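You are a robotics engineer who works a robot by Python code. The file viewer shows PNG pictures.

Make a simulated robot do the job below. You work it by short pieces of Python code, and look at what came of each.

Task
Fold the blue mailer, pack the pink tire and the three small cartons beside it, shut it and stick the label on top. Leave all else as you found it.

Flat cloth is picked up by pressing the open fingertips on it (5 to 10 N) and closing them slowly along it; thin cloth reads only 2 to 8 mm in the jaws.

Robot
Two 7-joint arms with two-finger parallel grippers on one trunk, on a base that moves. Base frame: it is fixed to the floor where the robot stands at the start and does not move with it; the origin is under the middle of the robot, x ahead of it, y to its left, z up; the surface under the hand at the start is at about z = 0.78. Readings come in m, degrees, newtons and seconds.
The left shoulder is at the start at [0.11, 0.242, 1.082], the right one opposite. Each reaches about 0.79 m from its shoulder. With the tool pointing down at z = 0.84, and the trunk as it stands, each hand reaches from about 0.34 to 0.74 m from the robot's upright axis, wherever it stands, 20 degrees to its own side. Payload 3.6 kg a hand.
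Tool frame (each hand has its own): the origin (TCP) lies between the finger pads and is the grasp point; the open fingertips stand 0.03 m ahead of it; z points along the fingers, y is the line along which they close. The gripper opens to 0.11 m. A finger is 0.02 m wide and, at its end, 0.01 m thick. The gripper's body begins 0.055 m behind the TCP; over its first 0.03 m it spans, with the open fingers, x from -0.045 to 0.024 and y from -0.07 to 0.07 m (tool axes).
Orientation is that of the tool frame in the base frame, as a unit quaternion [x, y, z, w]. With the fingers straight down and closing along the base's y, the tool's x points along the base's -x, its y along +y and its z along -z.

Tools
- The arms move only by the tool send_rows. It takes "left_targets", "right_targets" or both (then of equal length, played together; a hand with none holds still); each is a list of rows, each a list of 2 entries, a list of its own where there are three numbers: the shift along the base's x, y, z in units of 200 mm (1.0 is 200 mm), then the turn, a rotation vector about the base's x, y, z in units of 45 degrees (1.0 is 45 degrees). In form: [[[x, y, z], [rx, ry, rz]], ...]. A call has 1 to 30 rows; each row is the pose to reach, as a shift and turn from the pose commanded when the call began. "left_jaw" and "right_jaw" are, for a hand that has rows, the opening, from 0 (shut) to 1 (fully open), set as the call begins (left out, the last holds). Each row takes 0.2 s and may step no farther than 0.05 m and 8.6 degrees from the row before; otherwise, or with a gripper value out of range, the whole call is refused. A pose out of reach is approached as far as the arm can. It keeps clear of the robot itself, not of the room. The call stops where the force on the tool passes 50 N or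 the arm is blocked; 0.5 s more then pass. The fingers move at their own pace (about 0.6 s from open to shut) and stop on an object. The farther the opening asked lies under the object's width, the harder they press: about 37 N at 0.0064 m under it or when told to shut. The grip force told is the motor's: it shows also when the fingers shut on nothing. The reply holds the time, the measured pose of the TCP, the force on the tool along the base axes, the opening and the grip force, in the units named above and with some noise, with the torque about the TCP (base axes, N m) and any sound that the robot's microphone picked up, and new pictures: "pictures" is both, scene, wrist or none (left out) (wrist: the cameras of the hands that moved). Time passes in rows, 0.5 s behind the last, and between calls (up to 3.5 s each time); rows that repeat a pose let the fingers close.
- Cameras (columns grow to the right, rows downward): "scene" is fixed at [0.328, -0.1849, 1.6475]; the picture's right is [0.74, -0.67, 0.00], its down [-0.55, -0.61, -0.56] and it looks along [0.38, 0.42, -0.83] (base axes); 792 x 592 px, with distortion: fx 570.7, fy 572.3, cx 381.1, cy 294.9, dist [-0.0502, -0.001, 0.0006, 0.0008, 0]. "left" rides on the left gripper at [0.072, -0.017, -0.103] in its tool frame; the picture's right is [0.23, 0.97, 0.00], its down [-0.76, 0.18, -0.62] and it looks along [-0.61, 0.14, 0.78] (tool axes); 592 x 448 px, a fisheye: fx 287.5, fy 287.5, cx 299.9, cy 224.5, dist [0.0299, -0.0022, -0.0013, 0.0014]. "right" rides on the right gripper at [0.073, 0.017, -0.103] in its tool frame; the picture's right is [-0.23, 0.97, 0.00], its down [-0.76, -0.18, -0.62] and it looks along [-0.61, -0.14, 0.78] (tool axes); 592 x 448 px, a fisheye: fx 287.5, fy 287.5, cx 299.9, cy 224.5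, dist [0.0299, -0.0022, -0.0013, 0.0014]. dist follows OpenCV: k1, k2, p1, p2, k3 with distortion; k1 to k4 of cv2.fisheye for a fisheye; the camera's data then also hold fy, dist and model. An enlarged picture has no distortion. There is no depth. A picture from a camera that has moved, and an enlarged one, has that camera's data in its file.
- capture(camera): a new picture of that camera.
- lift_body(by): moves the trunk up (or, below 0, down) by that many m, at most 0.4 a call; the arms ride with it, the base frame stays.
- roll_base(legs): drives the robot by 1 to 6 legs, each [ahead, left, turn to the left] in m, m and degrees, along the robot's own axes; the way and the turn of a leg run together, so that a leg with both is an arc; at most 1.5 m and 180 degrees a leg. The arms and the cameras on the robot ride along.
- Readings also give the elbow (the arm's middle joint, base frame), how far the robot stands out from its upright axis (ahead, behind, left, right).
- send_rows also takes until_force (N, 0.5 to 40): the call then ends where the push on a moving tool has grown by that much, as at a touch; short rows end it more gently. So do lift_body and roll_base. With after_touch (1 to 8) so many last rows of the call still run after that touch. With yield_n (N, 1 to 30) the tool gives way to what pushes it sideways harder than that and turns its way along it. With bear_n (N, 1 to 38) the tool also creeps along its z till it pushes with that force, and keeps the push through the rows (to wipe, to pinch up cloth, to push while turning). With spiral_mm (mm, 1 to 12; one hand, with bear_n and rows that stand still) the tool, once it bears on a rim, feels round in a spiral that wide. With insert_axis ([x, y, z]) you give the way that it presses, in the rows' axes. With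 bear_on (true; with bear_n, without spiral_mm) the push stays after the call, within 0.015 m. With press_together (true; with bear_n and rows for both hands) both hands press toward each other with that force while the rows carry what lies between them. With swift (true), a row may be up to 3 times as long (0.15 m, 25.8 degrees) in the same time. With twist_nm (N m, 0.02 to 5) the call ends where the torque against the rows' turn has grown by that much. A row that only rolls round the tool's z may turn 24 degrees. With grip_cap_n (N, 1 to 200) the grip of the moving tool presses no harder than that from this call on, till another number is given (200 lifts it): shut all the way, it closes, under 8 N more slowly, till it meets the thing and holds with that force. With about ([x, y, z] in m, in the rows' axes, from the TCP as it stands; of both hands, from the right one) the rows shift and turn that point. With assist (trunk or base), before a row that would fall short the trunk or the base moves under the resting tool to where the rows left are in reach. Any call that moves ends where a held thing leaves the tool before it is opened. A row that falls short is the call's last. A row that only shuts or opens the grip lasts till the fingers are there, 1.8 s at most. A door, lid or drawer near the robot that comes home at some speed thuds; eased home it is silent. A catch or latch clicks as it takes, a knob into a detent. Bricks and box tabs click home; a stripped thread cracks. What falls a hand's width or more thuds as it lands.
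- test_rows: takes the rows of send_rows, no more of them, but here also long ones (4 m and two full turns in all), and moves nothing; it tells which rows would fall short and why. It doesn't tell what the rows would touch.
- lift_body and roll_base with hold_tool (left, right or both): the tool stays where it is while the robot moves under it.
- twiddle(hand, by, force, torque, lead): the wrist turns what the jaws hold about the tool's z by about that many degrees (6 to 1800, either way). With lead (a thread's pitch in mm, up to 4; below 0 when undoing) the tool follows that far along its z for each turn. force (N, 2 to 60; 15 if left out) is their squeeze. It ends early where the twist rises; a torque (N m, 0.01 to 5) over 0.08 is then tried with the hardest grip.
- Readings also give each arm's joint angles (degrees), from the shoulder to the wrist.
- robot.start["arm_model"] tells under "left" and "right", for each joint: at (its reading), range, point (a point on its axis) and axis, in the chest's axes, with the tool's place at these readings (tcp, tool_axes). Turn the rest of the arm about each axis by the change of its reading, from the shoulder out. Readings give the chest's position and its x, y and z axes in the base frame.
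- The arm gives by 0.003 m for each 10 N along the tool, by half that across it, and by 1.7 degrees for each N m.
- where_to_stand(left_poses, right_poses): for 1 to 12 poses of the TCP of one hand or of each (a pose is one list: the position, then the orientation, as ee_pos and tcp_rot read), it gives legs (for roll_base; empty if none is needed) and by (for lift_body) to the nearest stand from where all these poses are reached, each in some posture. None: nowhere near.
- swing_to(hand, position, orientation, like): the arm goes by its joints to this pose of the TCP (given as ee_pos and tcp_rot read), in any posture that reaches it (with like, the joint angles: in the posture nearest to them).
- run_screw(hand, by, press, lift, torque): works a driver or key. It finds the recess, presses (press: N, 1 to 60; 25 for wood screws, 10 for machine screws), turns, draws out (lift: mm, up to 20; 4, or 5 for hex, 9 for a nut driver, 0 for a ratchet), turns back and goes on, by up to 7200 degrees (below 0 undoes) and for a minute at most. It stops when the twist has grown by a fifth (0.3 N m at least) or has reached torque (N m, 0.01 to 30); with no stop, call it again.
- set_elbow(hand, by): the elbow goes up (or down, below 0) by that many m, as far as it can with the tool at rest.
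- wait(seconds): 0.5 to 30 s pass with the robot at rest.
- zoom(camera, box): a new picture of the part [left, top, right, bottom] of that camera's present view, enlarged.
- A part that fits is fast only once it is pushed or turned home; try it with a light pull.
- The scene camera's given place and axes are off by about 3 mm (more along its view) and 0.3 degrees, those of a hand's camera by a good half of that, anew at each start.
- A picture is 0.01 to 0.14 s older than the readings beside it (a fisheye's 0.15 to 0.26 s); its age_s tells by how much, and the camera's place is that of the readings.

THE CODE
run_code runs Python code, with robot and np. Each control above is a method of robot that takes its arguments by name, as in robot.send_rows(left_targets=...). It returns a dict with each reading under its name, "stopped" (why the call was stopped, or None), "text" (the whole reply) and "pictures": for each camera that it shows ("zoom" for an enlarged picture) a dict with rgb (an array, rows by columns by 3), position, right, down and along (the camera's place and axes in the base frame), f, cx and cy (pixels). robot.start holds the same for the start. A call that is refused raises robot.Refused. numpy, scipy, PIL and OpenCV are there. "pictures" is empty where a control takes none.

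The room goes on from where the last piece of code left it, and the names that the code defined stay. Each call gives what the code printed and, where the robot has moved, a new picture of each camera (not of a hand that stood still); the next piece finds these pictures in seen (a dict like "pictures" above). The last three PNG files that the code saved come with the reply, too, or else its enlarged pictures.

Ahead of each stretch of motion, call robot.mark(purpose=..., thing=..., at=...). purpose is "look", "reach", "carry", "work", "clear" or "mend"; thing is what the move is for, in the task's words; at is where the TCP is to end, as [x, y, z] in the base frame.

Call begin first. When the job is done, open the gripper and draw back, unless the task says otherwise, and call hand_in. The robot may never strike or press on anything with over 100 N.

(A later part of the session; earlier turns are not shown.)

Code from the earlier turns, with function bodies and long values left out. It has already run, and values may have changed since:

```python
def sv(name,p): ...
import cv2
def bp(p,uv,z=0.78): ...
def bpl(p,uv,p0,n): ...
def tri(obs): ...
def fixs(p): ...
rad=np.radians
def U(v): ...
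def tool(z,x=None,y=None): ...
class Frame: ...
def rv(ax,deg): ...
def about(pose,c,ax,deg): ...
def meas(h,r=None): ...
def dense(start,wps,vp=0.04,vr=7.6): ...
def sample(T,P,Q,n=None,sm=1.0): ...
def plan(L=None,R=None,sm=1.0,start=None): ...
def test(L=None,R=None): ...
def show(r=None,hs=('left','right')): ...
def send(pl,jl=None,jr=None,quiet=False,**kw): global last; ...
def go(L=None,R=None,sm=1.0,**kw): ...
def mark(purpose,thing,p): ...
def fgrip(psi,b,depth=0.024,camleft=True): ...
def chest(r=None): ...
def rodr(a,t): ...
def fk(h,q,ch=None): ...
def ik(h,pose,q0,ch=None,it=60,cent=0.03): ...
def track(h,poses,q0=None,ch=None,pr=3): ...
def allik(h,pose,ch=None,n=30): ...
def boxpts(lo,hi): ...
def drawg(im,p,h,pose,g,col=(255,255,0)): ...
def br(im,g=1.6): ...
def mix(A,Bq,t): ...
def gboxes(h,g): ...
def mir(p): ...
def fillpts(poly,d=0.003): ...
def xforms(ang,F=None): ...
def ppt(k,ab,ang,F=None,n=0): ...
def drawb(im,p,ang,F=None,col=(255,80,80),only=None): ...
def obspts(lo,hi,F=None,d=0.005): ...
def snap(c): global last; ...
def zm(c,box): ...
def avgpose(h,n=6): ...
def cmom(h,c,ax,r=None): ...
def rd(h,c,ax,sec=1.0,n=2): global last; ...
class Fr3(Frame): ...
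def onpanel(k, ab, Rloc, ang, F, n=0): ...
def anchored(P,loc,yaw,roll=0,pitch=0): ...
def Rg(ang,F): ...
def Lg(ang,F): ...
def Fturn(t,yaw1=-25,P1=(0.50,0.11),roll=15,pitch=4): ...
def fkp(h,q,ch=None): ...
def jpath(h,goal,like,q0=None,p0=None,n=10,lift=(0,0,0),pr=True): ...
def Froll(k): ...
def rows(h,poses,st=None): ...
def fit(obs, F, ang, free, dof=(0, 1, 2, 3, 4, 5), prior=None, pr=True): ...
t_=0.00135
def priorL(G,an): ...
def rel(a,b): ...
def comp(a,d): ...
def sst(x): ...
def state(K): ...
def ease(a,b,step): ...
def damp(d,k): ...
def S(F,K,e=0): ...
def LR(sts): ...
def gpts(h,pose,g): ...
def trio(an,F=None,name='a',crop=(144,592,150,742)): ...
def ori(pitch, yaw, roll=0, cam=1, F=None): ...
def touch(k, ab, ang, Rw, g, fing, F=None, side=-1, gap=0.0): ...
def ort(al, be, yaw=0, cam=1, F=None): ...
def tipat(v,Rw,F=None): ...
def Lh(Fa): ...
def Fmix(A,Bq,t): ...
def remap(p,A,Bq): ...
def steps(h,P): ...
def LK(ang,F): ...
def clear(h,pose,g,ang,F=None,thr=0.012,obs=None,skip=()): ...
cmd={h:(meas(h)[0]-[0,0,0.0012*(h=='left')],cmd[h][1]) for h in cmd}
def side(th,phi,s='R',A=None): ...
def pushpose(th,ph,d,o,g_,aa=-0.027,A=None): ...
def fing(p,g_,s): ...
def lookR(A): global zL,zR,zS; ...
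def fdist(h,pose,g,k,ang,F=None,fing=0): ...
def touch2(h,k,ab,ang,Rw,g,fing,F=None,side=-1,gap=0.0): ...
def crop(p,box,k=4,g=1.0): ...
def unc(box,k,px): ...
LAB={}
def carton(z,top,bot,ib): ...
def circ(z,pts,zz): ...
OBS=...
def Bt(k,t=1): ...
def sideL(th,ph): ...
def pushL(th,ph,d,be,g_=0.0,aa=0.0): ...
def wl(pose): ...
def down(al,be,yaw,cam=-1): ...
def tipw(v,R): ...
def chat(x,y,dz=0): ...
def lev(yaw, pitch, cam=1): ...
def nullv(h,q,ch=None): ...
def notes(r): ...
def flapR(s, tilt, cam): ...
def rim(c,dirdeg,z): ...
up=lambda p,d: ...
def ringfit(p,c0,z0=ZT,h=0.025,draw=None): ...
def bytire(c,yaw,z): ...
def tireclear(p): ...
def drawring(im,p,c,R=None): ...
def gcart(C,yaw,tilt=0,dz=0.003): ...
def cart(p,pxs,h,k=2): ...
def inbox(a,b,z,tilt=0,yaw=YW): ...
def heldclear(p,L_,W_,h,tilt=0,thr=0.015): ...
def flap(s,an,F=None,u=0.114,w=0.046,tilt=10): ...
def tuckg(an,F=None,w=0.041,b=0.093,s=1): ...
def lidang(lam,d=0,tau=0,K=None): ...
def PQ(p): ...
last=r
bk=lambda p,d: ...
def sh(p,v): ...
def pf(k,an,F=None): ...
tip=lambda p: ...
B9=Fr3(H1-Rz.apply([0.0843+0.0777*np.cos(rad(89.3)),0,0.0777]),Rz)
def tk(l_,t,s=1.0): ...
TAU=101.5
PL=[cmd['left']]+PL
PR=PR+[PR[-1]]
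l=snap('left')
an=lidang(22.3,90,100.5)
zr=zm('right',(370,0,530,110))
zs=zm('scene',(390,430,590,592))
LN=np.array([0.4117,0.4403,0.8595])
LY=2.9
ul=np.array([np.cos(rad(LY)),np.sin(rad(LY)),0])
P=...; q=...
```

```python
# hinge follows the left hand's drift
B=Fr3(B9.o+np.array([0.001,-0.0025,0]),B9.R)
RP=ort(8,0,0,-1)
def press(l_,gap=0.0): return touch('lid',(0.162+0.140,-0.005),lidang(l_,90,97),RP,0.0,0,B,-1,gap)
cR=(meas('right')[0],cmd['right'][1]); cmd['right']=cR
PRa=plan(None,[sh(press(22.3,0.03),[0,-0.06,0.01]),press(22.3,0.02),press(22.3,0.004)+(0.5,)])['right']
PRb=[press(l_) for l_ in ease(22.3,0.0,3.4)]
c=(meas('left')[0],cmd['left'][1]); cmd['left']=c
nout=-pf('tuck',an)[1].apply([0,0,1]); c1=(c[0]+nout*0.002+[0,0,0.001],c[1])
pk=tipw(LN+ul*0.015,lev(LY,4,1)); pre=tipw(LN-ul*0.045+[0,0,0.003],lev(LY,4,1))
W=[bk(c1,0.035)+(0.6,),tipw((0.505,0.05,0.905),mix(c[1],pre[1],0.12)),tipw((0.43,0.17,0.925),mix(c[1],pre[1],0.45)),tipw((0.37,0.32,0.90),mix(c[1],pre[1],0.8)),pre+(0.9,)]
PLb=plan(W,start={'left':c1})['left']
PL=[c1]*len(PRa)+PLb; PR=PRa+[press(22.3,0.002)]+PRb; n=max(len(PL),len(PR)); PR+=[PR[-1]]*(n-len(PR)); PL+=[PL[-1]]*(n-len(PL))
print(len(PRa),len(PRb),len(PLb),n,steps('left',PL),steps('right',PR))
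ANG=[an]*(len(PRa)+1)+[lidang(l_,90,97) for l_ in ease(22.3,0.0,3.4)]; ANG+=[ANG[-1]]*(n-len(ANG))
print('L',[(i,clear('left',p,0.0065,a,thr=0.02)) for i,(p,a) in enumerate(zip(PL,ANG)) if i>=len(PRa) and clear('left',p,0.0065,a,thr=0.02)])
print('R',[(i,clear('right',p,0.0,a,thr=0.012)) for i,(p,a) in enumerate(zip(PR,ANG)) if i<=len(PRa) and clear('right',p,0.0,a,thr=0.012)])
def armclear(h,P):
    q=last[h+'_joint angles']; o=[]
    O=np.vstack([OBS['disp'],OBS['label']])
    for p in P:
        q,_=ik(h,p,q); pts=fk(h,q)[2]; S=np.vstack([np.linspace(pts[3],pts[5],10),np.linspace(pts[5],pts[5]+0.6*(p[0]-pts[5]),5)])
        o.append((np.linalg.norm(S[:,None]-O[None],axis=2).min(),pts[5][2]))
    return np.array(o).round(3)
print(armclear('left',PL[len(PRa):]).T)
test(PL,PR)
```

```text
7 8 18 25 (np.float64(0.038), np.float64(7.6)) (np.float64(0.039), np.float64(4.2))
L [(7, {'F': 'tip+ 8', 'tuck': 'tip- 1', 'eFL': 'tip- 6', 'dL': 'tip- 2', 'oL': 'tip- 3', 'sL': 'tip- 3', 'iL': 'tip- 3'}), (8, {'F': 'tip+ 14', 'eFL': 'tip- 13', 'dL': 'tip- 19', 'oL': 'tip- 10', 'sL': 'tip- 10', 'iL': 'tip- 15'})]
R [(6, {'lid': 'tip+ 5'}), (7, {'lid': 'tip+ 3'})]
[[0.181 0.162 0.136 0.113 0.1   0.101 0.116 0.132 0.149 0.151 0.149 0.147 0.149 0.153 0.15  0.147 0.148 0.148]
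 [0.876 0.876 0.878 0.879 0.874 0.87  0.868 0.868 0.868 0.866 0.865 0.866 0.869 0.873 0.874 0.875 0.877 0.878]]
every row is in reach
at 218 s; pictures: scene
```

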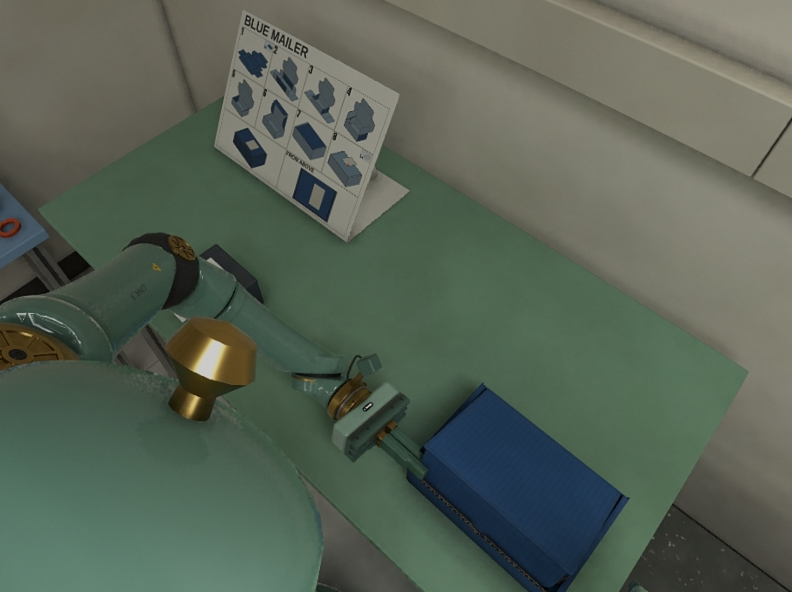

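```python
mark('reach','blue mailer lid',PRa[-1])
r=send({'right':PRa},jr=0.0)
if not r['stopped'] and np.linalg.norm(r['right_ft_force'])<4:
    PL=[c1]+PLb; PR=[press(22.3,0.003),press(22.3,0.002),press(22.3,0.001)]+PRb; PR+=[PR[-1]]*(len(PL)-len(PR))
    mark('work','blue mailer lid',PR[-1])
    r=send({'left':PL,'right':PR},jl=0.0068); an=lidang(0,90,90)
    zs=zm('scene',(385,380,635,592)); sv('b',br(zs['rgb'],2.0))
```

```text
right tcp [ 0.5757 -0.146   0.9512] tipB [-0.0383 -0.0051  0.1397] F_B [ 0.2  0.7 -0.6] M_B [-0.03  0.   -0.01] gap 0.0 err mm [ 2.2  0.1 -0.3] deg 0.1 q [71.6, 15.8, -92.5, 102.8, 91.4, -103.6, 116.9]
left tcp [0.3376 0.4409 0.8637] tipB [-0.207   0.5969  0.08  ] F_B [-0.3 -0.8  0.4] M_B [-0.03 -0.02  0.  ] gap 0.0076 err mm [ 0.7  4.4 -0.9] deg 0.6 q [-11.7, 70.4, -83.4, 68.5, -49.5, -118.1, 132.6]
right tcp [ 0.5586 -0.1459  0.8935] tipB [-0.0553 -0.0036  0.082 ] F_B [ 0.4 -0.   0.1] M_B [0.03 0.02 0.02] gap 0.0 err mm [-0.7  1.3  1.7] deg 0.1 q [64.7, 15.5, -95.4, 100.0, 81.4, -98.2, 114.7]
at 224 s; pictures: scene, right, left, b.png
```

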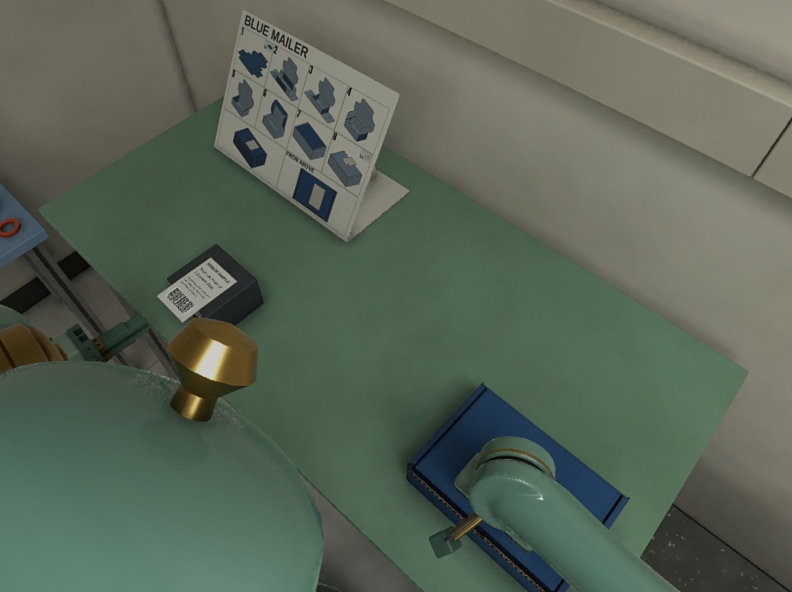

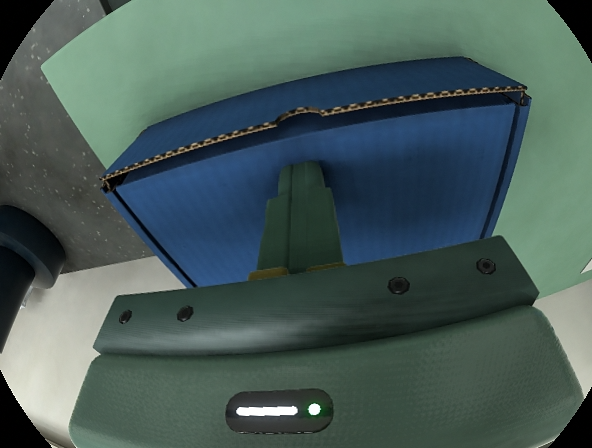

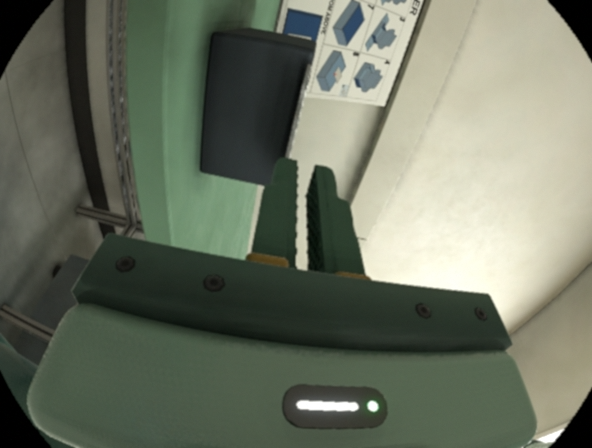

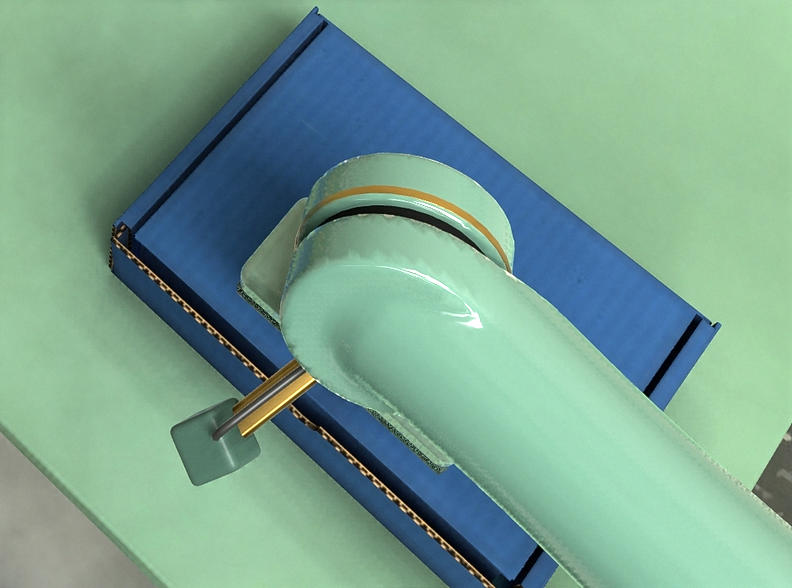

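```python
z1=zm('right',(85,150,165,230)); z2=zm('right',(475,65,555,145))
sv('a',np.hstack([br(z1['rgb'],2.4),br(z2['rgb'],2.4)]))
zl=zm('left',(220,20,380,200)); sv('b',br(zl['rgb'],1.6))
zd=zm('scene',(145,235,275,345)); sv('c',br(zd['rgb'],1.4))
```

```text
at 224 s; pictures: a.png, b.png, c.png
```

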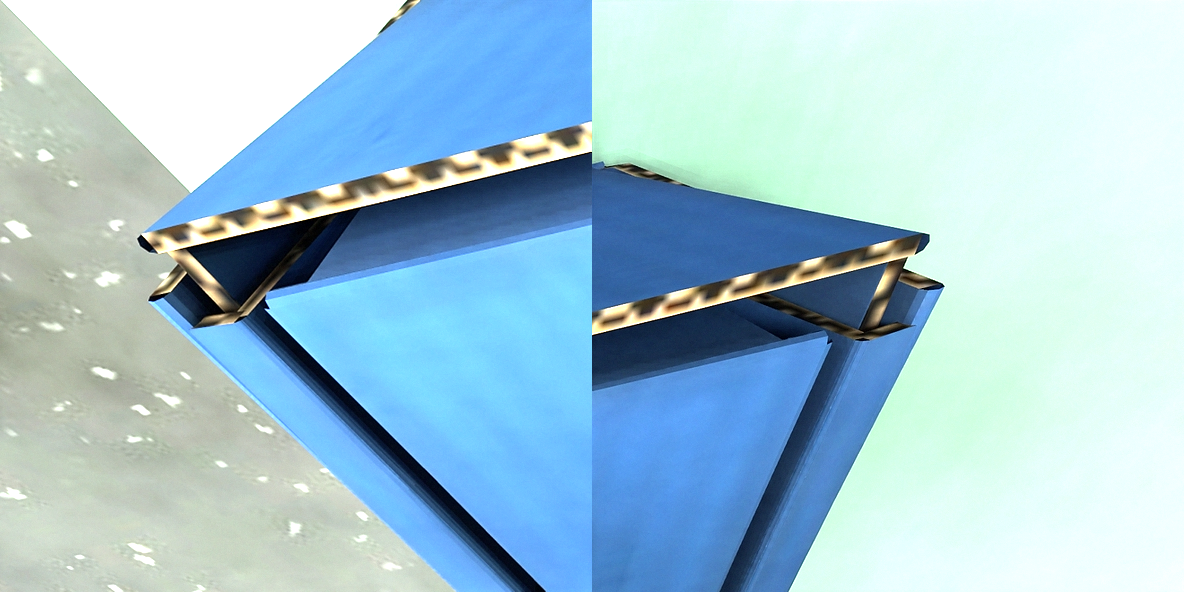

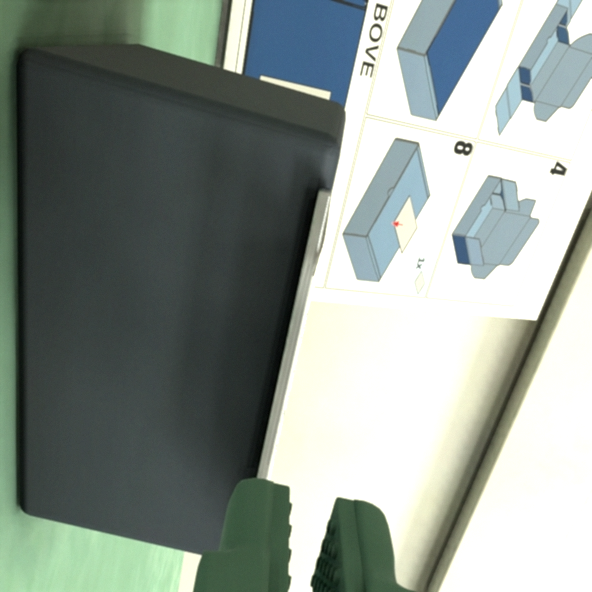

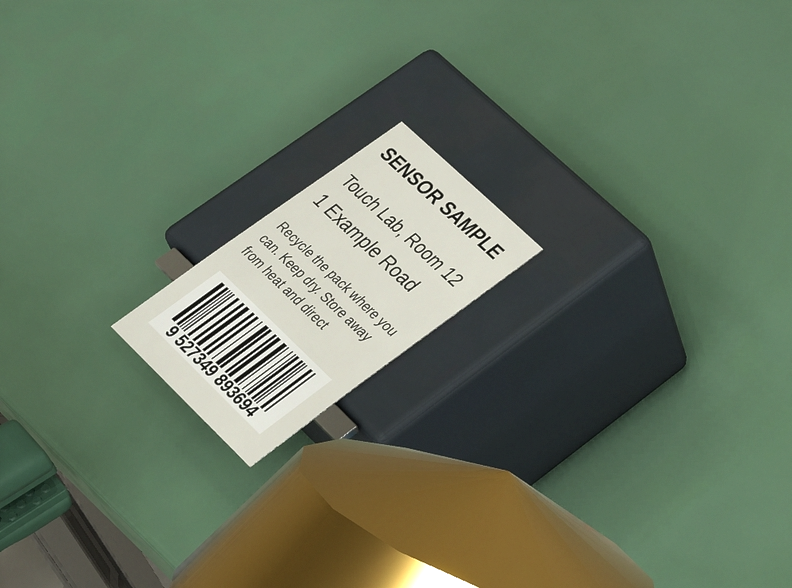

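```python
obs=[(z1,'lid',(0.3272,-0.1155,-t_),(268,296)),(z2,'lid',(0.3272,0.1155,-t_),(234,338)),(z1,'sR',(-0.081,-0.2103,-t_),(238,319)),(z2,'sL',(-0.081,0.2103,-t_),(272,339)),
     (z1,'oR',(-0.0852,-0.2038,-t_),(150,300)),(z2,'oL',(-0.0852,0.2038,-t_),(351,287)),(z1,'F',(-0.1617,-0.123,-t_),(146,233)),(z2,'F',(-0.1617,0.123,-t_),(330,234)),
     (zs,'oL',(0.0852,0.2045,-t_),(315,7)),(zs,'oR',(0.0852,-0.2045,-t_),(721,324)),(zs,'base',(-0.0856,0.1268,-t_),(110,268)),(zs,'lid',(0.3272,0.1155,-t_),(134,234)),(zs,'lid',(0.162,0.1155,-t_),(327,24)),(zs,'lid',(0.162,-0.1155,-t_),(697,319))]
B10,an10=fit(obs,B,an,['F','K','lid'],dof=(0,1,2,5))
print('lam',180-an10['K']-an10['lid'],'lid front top',B10.inv(ppt('lid',(0.3272,0),an10,B10,-t_)))
sv('a',cv2.resize(crop(dict(rgb=zl['rgb']),(220,160,380,500),3,1.0),None,fx=1,fy=1))
```

```text
o [ 0.62   -0.1336  0.7826] ypr [4. 0. 0.] {'F': 85.3, 'K': 91.9, 'oR': 90.0, 'sR': 90.0, 'iR': 90.0, 'eFR': 90.0, 'eKR': 90.0, 'eKL': 90.0, 'eFL': 90.0, 'oL': 90.0, 'sL': 90.0, 'iL': 90.0, 'lid': 88.1, 'dL': 90.0, 'dR': 90.0, 'tuck': 90.0} res [1.5 0.6 0.1 1.3 0.5 1.4 0.8 0.7 1.2 0.7 1.8 1.5 1.3 2.3]
lam 0.025161815518714548 lid front top [-0.0834  0.      0.0791]
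at 224 s; pictures: a.png
```

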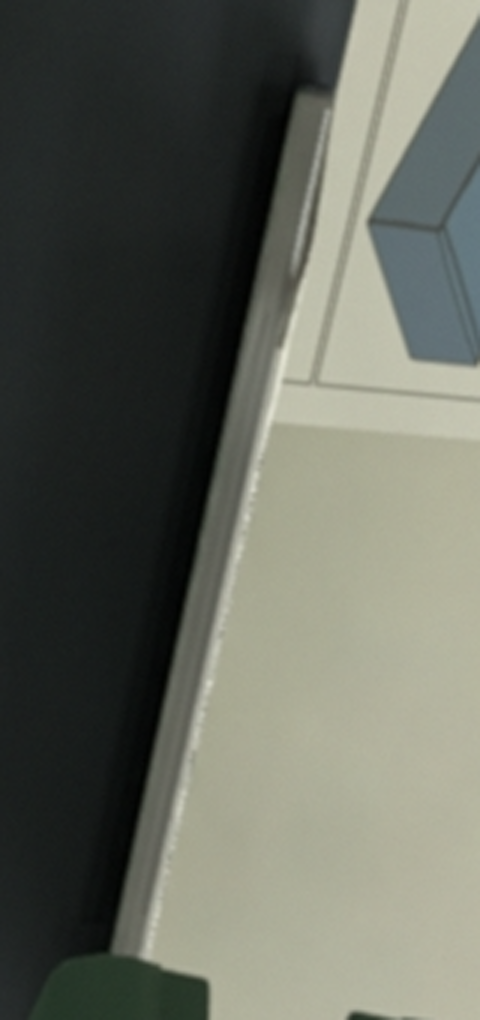

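```python
B=B10; A6=dict(an10)
P1,e=tri([(zd,(111,326)),(zl,(314,275))]); print('label nearL',P1,e)
P2,e=tri([(zd,(155,262)),(zl,(329,192))]); print('lip L',P2,e)
for zz in (0.857,0.860):
    C=np.array([bp(zd,x,zz) for x in ((111,326),(250,467),(544,249),(401,121))]); print(zz,C,np.linalg.norm(np.diff(np.vstack([C,C[:1]]),axis=0),axis=1), 'lip',bp(zd,(155,262),zz),bp(zd,(338,438),zz))
# height of the label's edge as the hand camera sees it
for px in ((314,275),(291,370),(268,478)):
    print(px,bpl(zl,px,P1,ul))
print('cam',zl['position'],'tip',tip(meas('left')))
m=meas('left')
for px in ((290,486),(338,498)): print(m[1].inv().apply(bpl(zl,px,m[0]+m[1].apply([0.01,0,0]),m[1].apply([1,0,0]))-m[0]))
```

```text
label nearL [0.4084 0.48   0.855 ] [np.float64(0.0008457609080260184), np.float64(0.000845760908026091)]
lip L [0.4319 0.4938 0.8541] [np.float64(0.0006660136959951177), np.float64(0.0006660136959951969)]
0.857 [[0.4084 0.4794 0.857 ]
 [0.4134 0.4036 0.857 ]
 [0.5272 0.4118 0.857 ]
 [0.5218 0.4881 0.857 ]] [0.076  0.1142 0.0764 0.1138] lip [0.4316 0.4922 0.857 ] [0.4391 0.3944 0.857 ]
0.86 [[0.4081 0.4769 0.86  ]
 [0.4131 0.4014 0.86  ]
 [0.5265 0.4096 0.86  ]
 [0.5211 0.4856 0.86  ]] [0.0757 0.1137 0.0761 0.1133] lip [0.4312 0.4896 0.86  ] [0.4387 0.3922 0.86  ]
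(314, 275) [0.4085 0.4794 0.8544]
(291, 370) [0.4095 0.4587 0.8542]
(268, 478) [0.4109 0.4312 0.8546]
cam [0.2293 0.5066 0.8533] tip [0.3675 0.4423 0.8618]
[ 0.01   -0.0037  0.023 ]
[0.01   0.0053 0.0223]
at 224 s; pictures: none, as the robot has not moved
```

```python
LN=np.array([0.4111,0.4428,0.854]); LY=4.1; ul=np.array([np.cos(rad(LY)),np.sin(rad(LY)),0])
pk=tipw(LN+ul*0.017,lev(LY,0,1))
cmd['left']=(meas('left')[0],cmd['left'][1]); cR=(meas('right')[0],cmd['right'][1]); cmd['right']=cR
PL=plan([bk(pk,0.035)+(0.4,),pk+(0.3,)])['left']
wR=tipat((0.035,-0.07,0.16),ort(0,0,0,-1))
PR=[up(cR,-0.002),up(cR,-0.002)]+plan(None,[up(cR,0.02)+(0.6,),wR+(0.8,)],start={'right':up(cR,-0.002)})['right']
n=max(len(PL),len(PR)); PR+=[PR[-1]]*(n-len(PR)); PL+=[PL[-1]]*(n-len(PL)); print(n)
t=robot.test_rows(left_targets=rows('left',PL),right_targets=rows('right',PR))['text']; print(t)
if 'every row' in t:
    mark('reach','label',pk); r=send({'left':PL,'right':PR},jl=0.020)
    zl=zm('left',(220,60,380,220)); zd=zm('scene',(125,245,255,355)); zs=zm('scene',(385,380,635,592))
    sv('a',br(zl['rgb'],1.6)); sv('b',br(zd['rgb'],1.4)); sv('c',br(zs['rgb'],2.0)); print(tip(meas('left')))
```

```text
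8
every row is in reach
left tcp [0.3955 0.4411 0.8551] tipB [-0.1538  0.5891  0.0726] F_B [ 1.1 -0.3  0.3] M_B [ 0.01 -0.   -0.03] gap 0.0196 err mm [-2.6 -0.8  1.1] deg 0.2 q [-1.3, 67.5, -86.2, 64.9, -50.5, -112.1, 129.4]
right tcp [ 0.6598 -0.2031  0.9706] tipB [ 0.0349 -0.0721  0.158 ] F_B [0.9 0.4 0.5] M_B [-0.03  0.03  0.  ] gap 0.0 err mm [-0.  -2.2 -2. ] deg 0.3 q [75.3, 19.7, -86.5, 85.5, 104.8, -103.3, 94.2]
[0.4254 0.4433 0.8552]
at 226 s; pictures: scene, right, left, a.png, b.png, c.png
```

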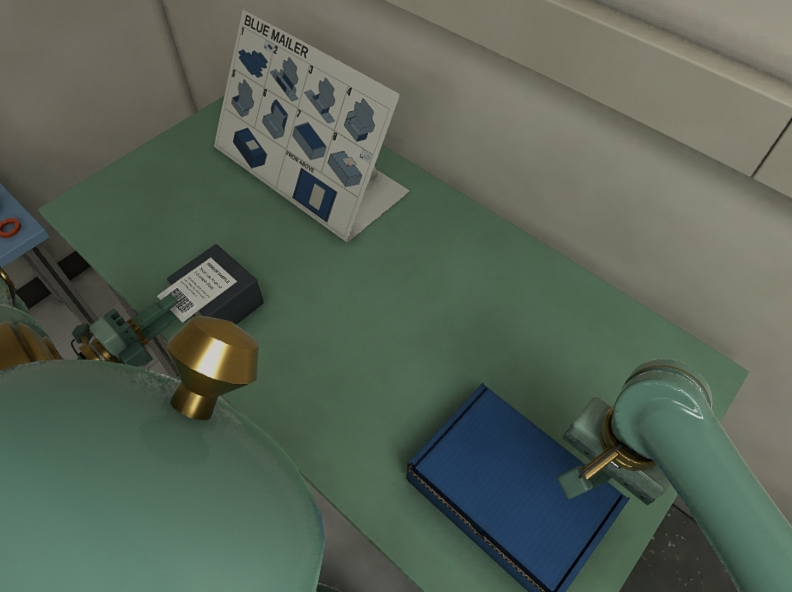

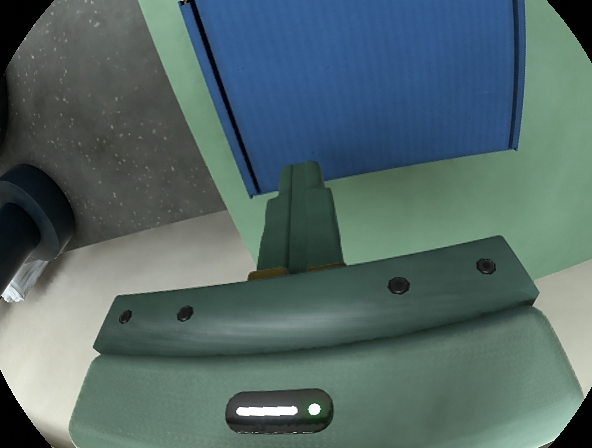

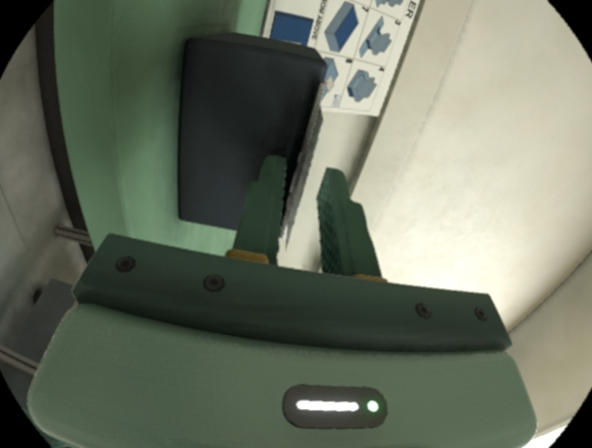

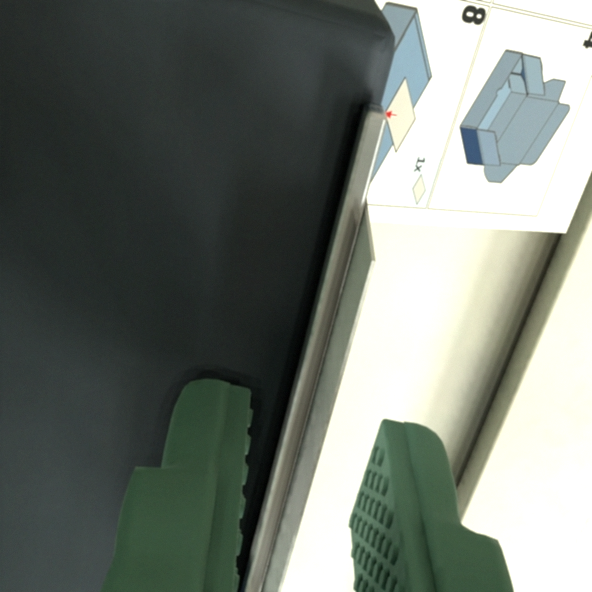

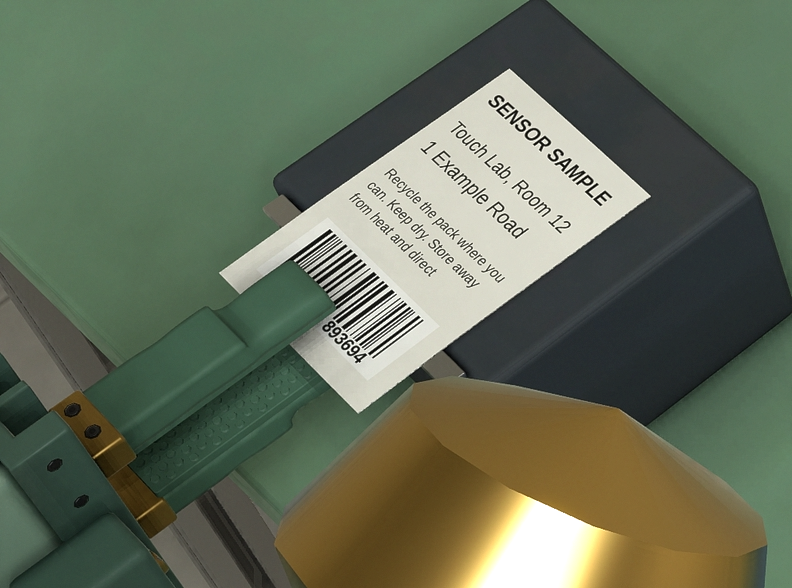

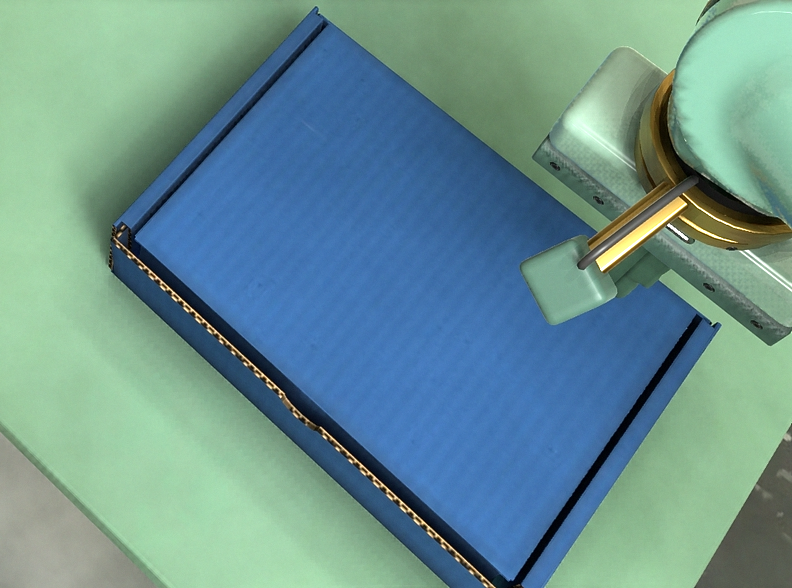

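```python
m=meas('left'); P1,e=tri([(zd,(220,272)),(zl,(374,261))]); loc=lambda P:m[1].inv().apply(P-m[0])
print(P1,e,loc(P1),loc(bpl(zl,(279,591),P1,ul)))
print([loc(bpl(zl,px,m[0]+m[1].apply([0.01,0,0]),m[1].apply([1,0,0]))) for px in ((252,389),(384,420))])
off=loc(P1)[1]
cmd['left']=(m[0],cmd['left'][1])
gl=(m[0]+ul*0.002+np.array([0,0,np.clip(off,-0.003,0.003)]),cmd['left'][1])
mark('reach','label',gl); r=send({'left':[gl]},jl=0.0); print(r['left_gripper_force'])
zl=zm('left',(220,60,380,220)); zd=zm('scene',(125,245,255,355))
sv('a',br(zl['rgb'],1.6)); sv('b',br(zd['rgb'],1.4))
```

```text
[0.4086 0.4785 0.8565] [np.float64(0.0010716002675245399), np.float64(0.0010716002675247402)] [0.0363 0.0015 0.0159] [-0.0187  0.0005  0.0157]
[array([ 0.01  , -0.0102,  0.026 ]), array([0.01  , 0.0104, 0.0251])]
left tcp [0.3986 0.4402 0.8569] tipB [-0.1508  0.5879  0.0744] F_B [-0.9  0.1  0.4] M_B [ 0.05 -0.    0.06] gap 0.0003 err mm [ 1.1 -1.   0.3] deg 0.2 q [-1.2, 67.9, -86.2, 65.7, -50.6, -111.9, 129.0]
37.7
at 227 s; pictures: scene, left, a.png, b.png
```

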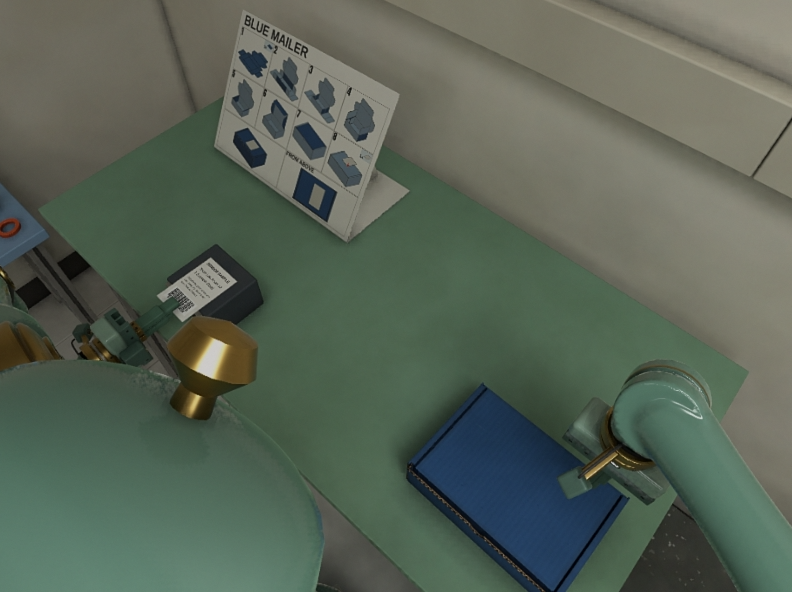

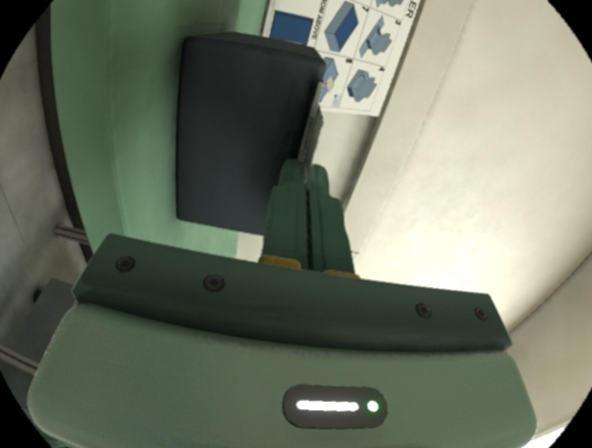

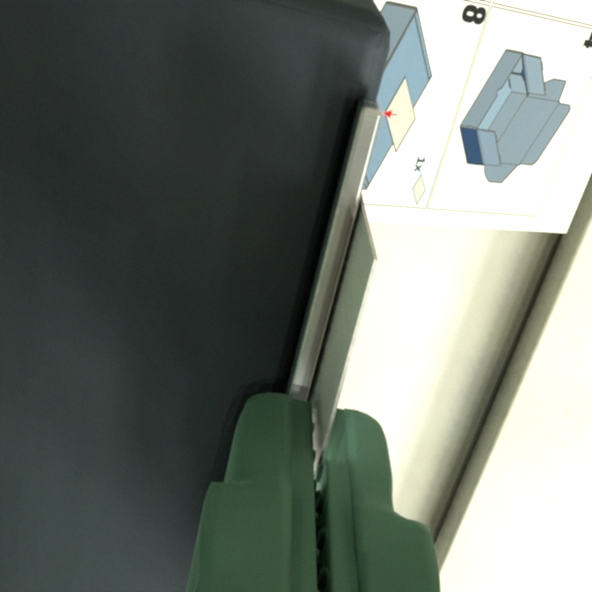

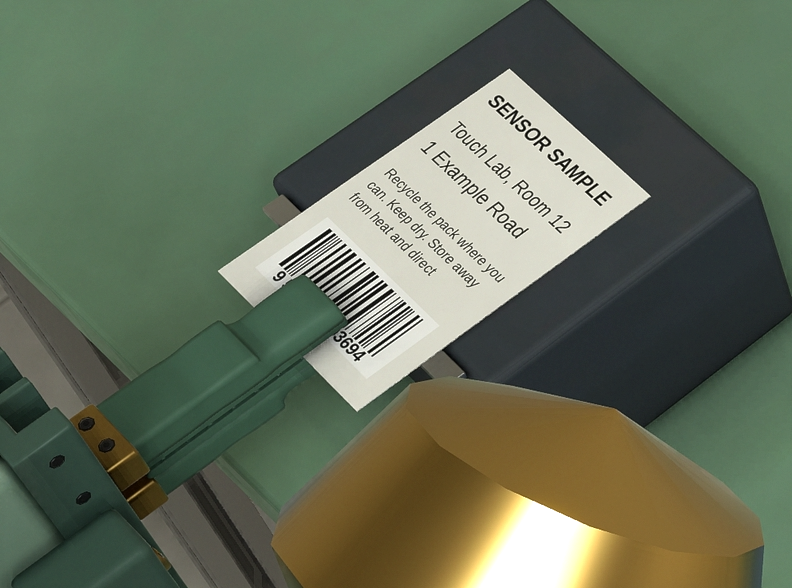

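```python
c=cmd['left']
P=[(c[0]-ul*d*0.8+np.array([0,0,d*0.6]),c[1]) for d in (0.01,0.02,0.03,0.04)]
mark('work','label',P[-1]); r=send({'left':P},until_force=4)
zl=zm('left',(200,20,400,220)); zd=zm('scene',(115,235,275,365))
sv('a',br(zl['rgb'],1.4)); sv('b',br(zd['rgb'],1.4))
```

```text
>> stopped in row 1 (left hand): the force on the tool changed by as much as was asked; the commanded pose now lies on the row's line, as far along as the tool got
STOPPED stopped in row 1 (left hand): the force on the tool changed by as much as was asked; the commanded pose now lies on the row's line, as far along as the tool got
left tcp [0.3976 0.4402 0.8569] tipB [-0.1518  0.588   0.0744] F_B [ 1.2 -0.3 -0.4] M_B [-0.02  0.03  0.01] gap 0.0003 err mm [0. 0. 0.] deg 0.0 q [-1.4, 68.1, -86.0, 65.9, -50.6, -112.0, 129.0]
at 228 s; pictures: scene, a.png, b.png
```

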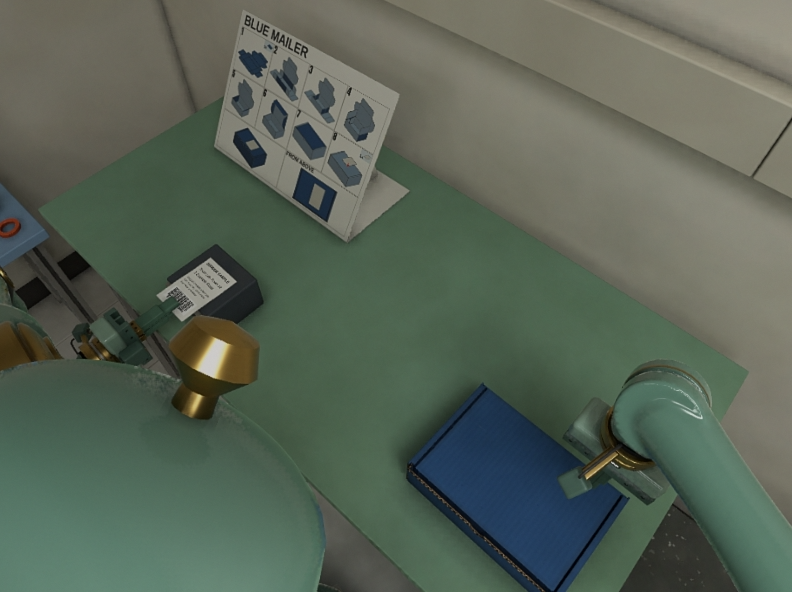

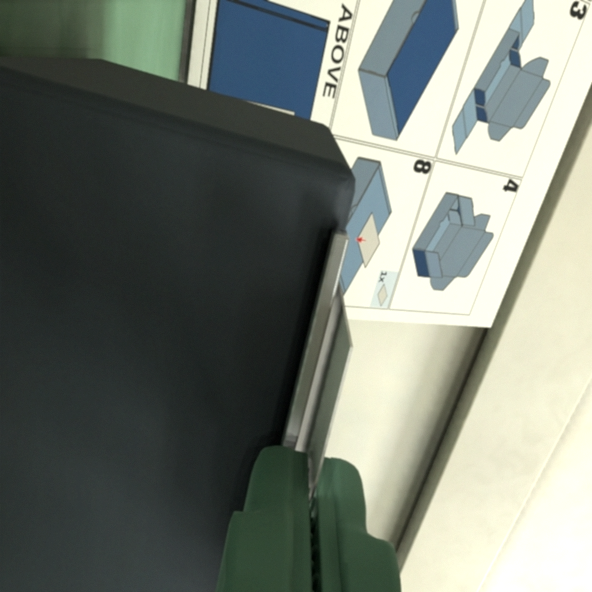

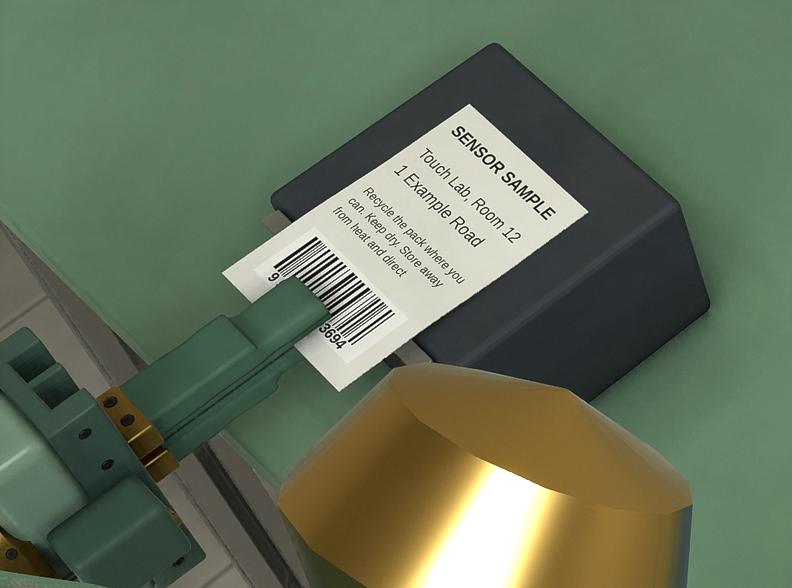

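```python
zd2=zm('scene',(125,245,255,355)); sv('a',br(zd2['rgb'],1.4))
print([bp(zd,x,0.8555).round(4) for x in ((470,104),(588,211),(222,272),(337,391))])
print([bp(zd2,x,0.8555).round(4) for x in ((510,69),(651,197),(218,270),(355,411))])
print(r['text'])
```

```text
[array([0.522 , 0.4887, 0.8555]), array([0.527 , 0.4134, 0.8555]), array([0.4086, 0.4829, 0.8555]), array([0.413 , 0.4073, 0.8555])]
[array([0.5223, 0.4887, 0.8555]), array([0.5272, 0.4127, 0.8555]), array([0.4088, 0.4819, 0.8555]), array([0.4134, 0.4061, 0.8555])]
time: 227.6
left_ee_pos: [0.3976, 0.4402, 0.8569]
left_tcp_rot: [0.48, 0.518, 0.518, 0.482]
left_ft_force: [1.2, -0.2, -0.4]
left_moment: [-0.02, 0.03, 0.01]
left_finger_gap: 0.0003
left_gripper_force: 36.8
left_joint angles: [-1.4, 68.1, -86.0, 65.9, -50.6, -112.0, 129.0]
left_elbow: [0.2187, 0.3871, 1.1449]
right_ee_pos: [0.6596, -0.203, 0.9702]
right_tcp_rot: [-0.035, 0.999, 0.0, 0.003]
right_ft_force: [0.0, -0.5, -0.8]
right_moment: [0.0, 0.03, -0.03]
right_finger_gap: 0.0
right_gripper_force: 26.2
right_joint angles: [75.3, 19.6, -86.5, 85.7, 104.6, -103.3, 94.4]
right_elbow: [0.5166, -0.4541, 1.192]
left joints allow a turn about the tool's z of: [320.0, -40.0]
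trunk travel left (down, up): [-0.402, 0.361]
robot x, y, heading: [0.1848, -0.1374, -0.1]
stands out: [0.53, 0.317, 0.667, 0.383]
chest position: [0.2084, -0.1341, 1.2891]
chest axes: [[0.9974, -0.0017, -0.0722], [0.0017, 1.0, -0.0002], [0.0722, 0.0001, 0.9974]]
stopped in row 1 (left hand): the force on the tool changed by as much as was asked; the commanded pose now lies on the row's line, as far along as the tool got
at 228 s; pictures: a.png
```

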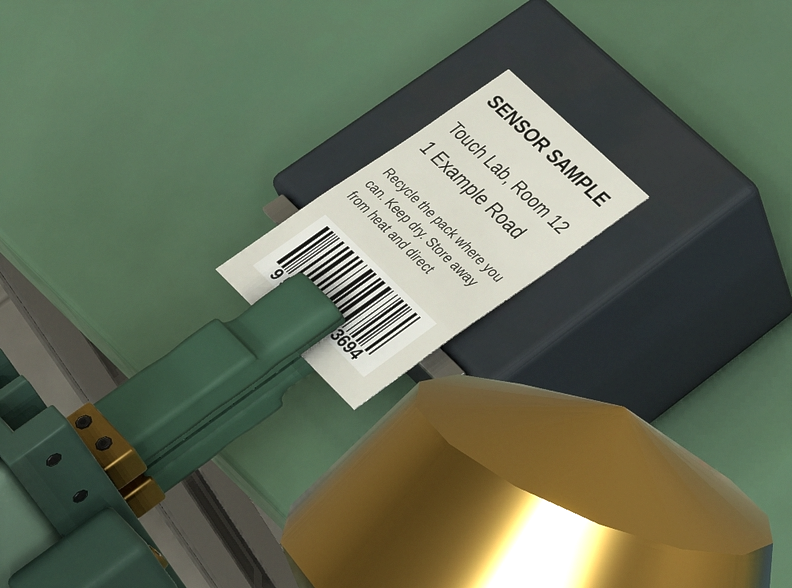

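```python
c=cmd['left']
P=[(c[0]+ul*(0.1-np.sqrt(0.01-d*d))+np.array([0,0,d]),c[1]) for d in (0.005,0.010,0.015,0.020,0.025)]
mark('work','label',P[-1]); r=send({'left':P},until_force=8)
zl=zm('left',(200,20,400,220)); zd=zm('scene',(115,235,275,365))
sv('a',br(zl['rgb'],1.4)); sv('b',br(zd['rgb'],1.4))
```

```text
left tcp [0.4009 0.4403 0.8814] tipB [-0.1485  0.5879  0.0988] F_B [-0.7  1.  -0.3] M_B [0.01 0.01 0.05] gap 0.0003 err mm [ 0.1 -0.1 -0.5] deg 0.2 q [-1.5, 73.2, -85.7, 73.5, -50.6, -111.7, 126.4]
at 229 s; pictures: scene, left, a.png, b.png
```

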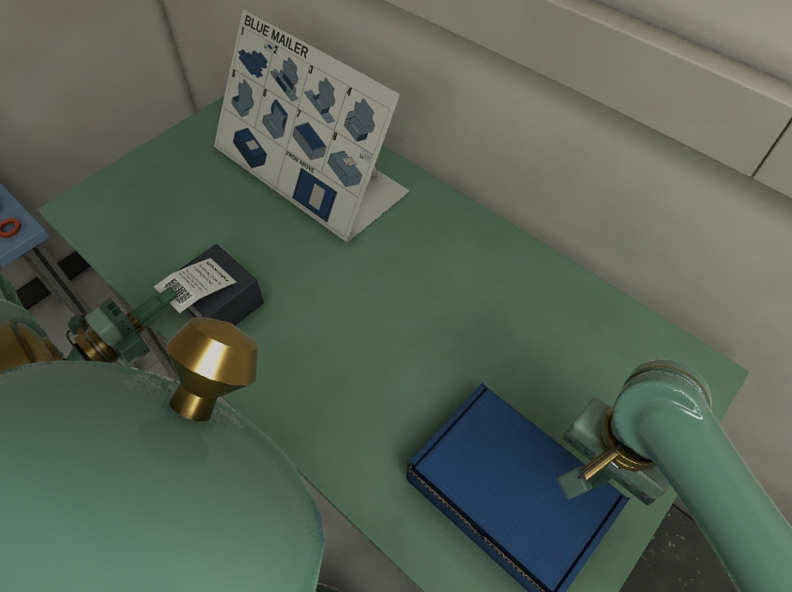

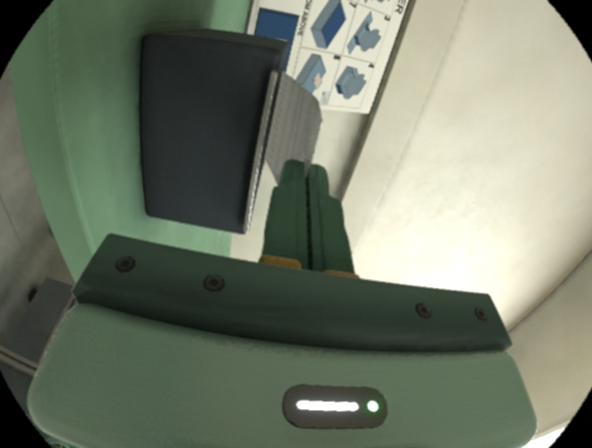

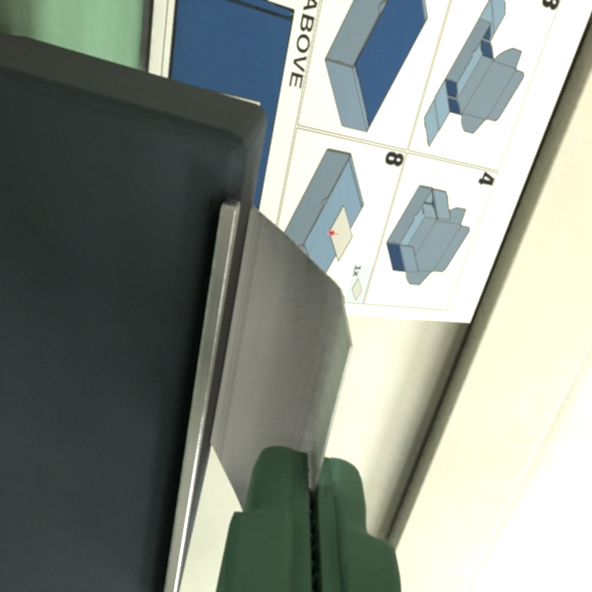

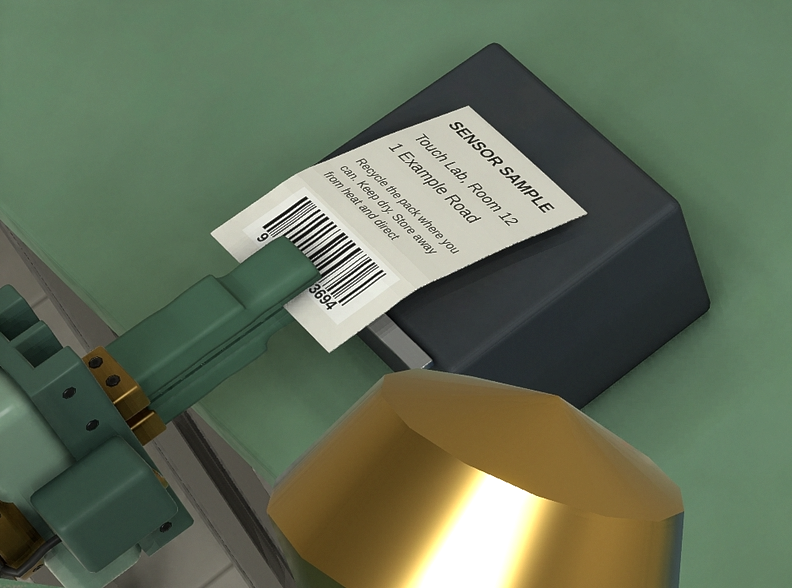

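```python
c=cmd['left']
P=[(c[0]+np.array([0,0,d]),c[1]) for d in (0.01,0.02,0.03,0.04)]
mark('work','label',P[-1]); r=send({'left':P},until_force=8)
zl=zm('left',(200,20,400,220)); zd=zm('scene',(105,215,275,365))
sv('a',br(zl['rgb'],1.4)); sv('b',br(zd['rgb'],1.4))
```

```text
left tcp [0.4017 0.4406 0.9213] tipB [-0.1477  0.5881  0.1388] F_B [-0.   0.9 -0.1] M_B [-0.   -0.01  0.  ] gap 0.0003 err mm [ 0.9  0.2 -0.6] deg 0.0 q [-2.9, 81.2, -85.1, 84.1, -49.6, -112.8, 124.4]
at 231 s; pictures: scene, left, a.png, b.png
```

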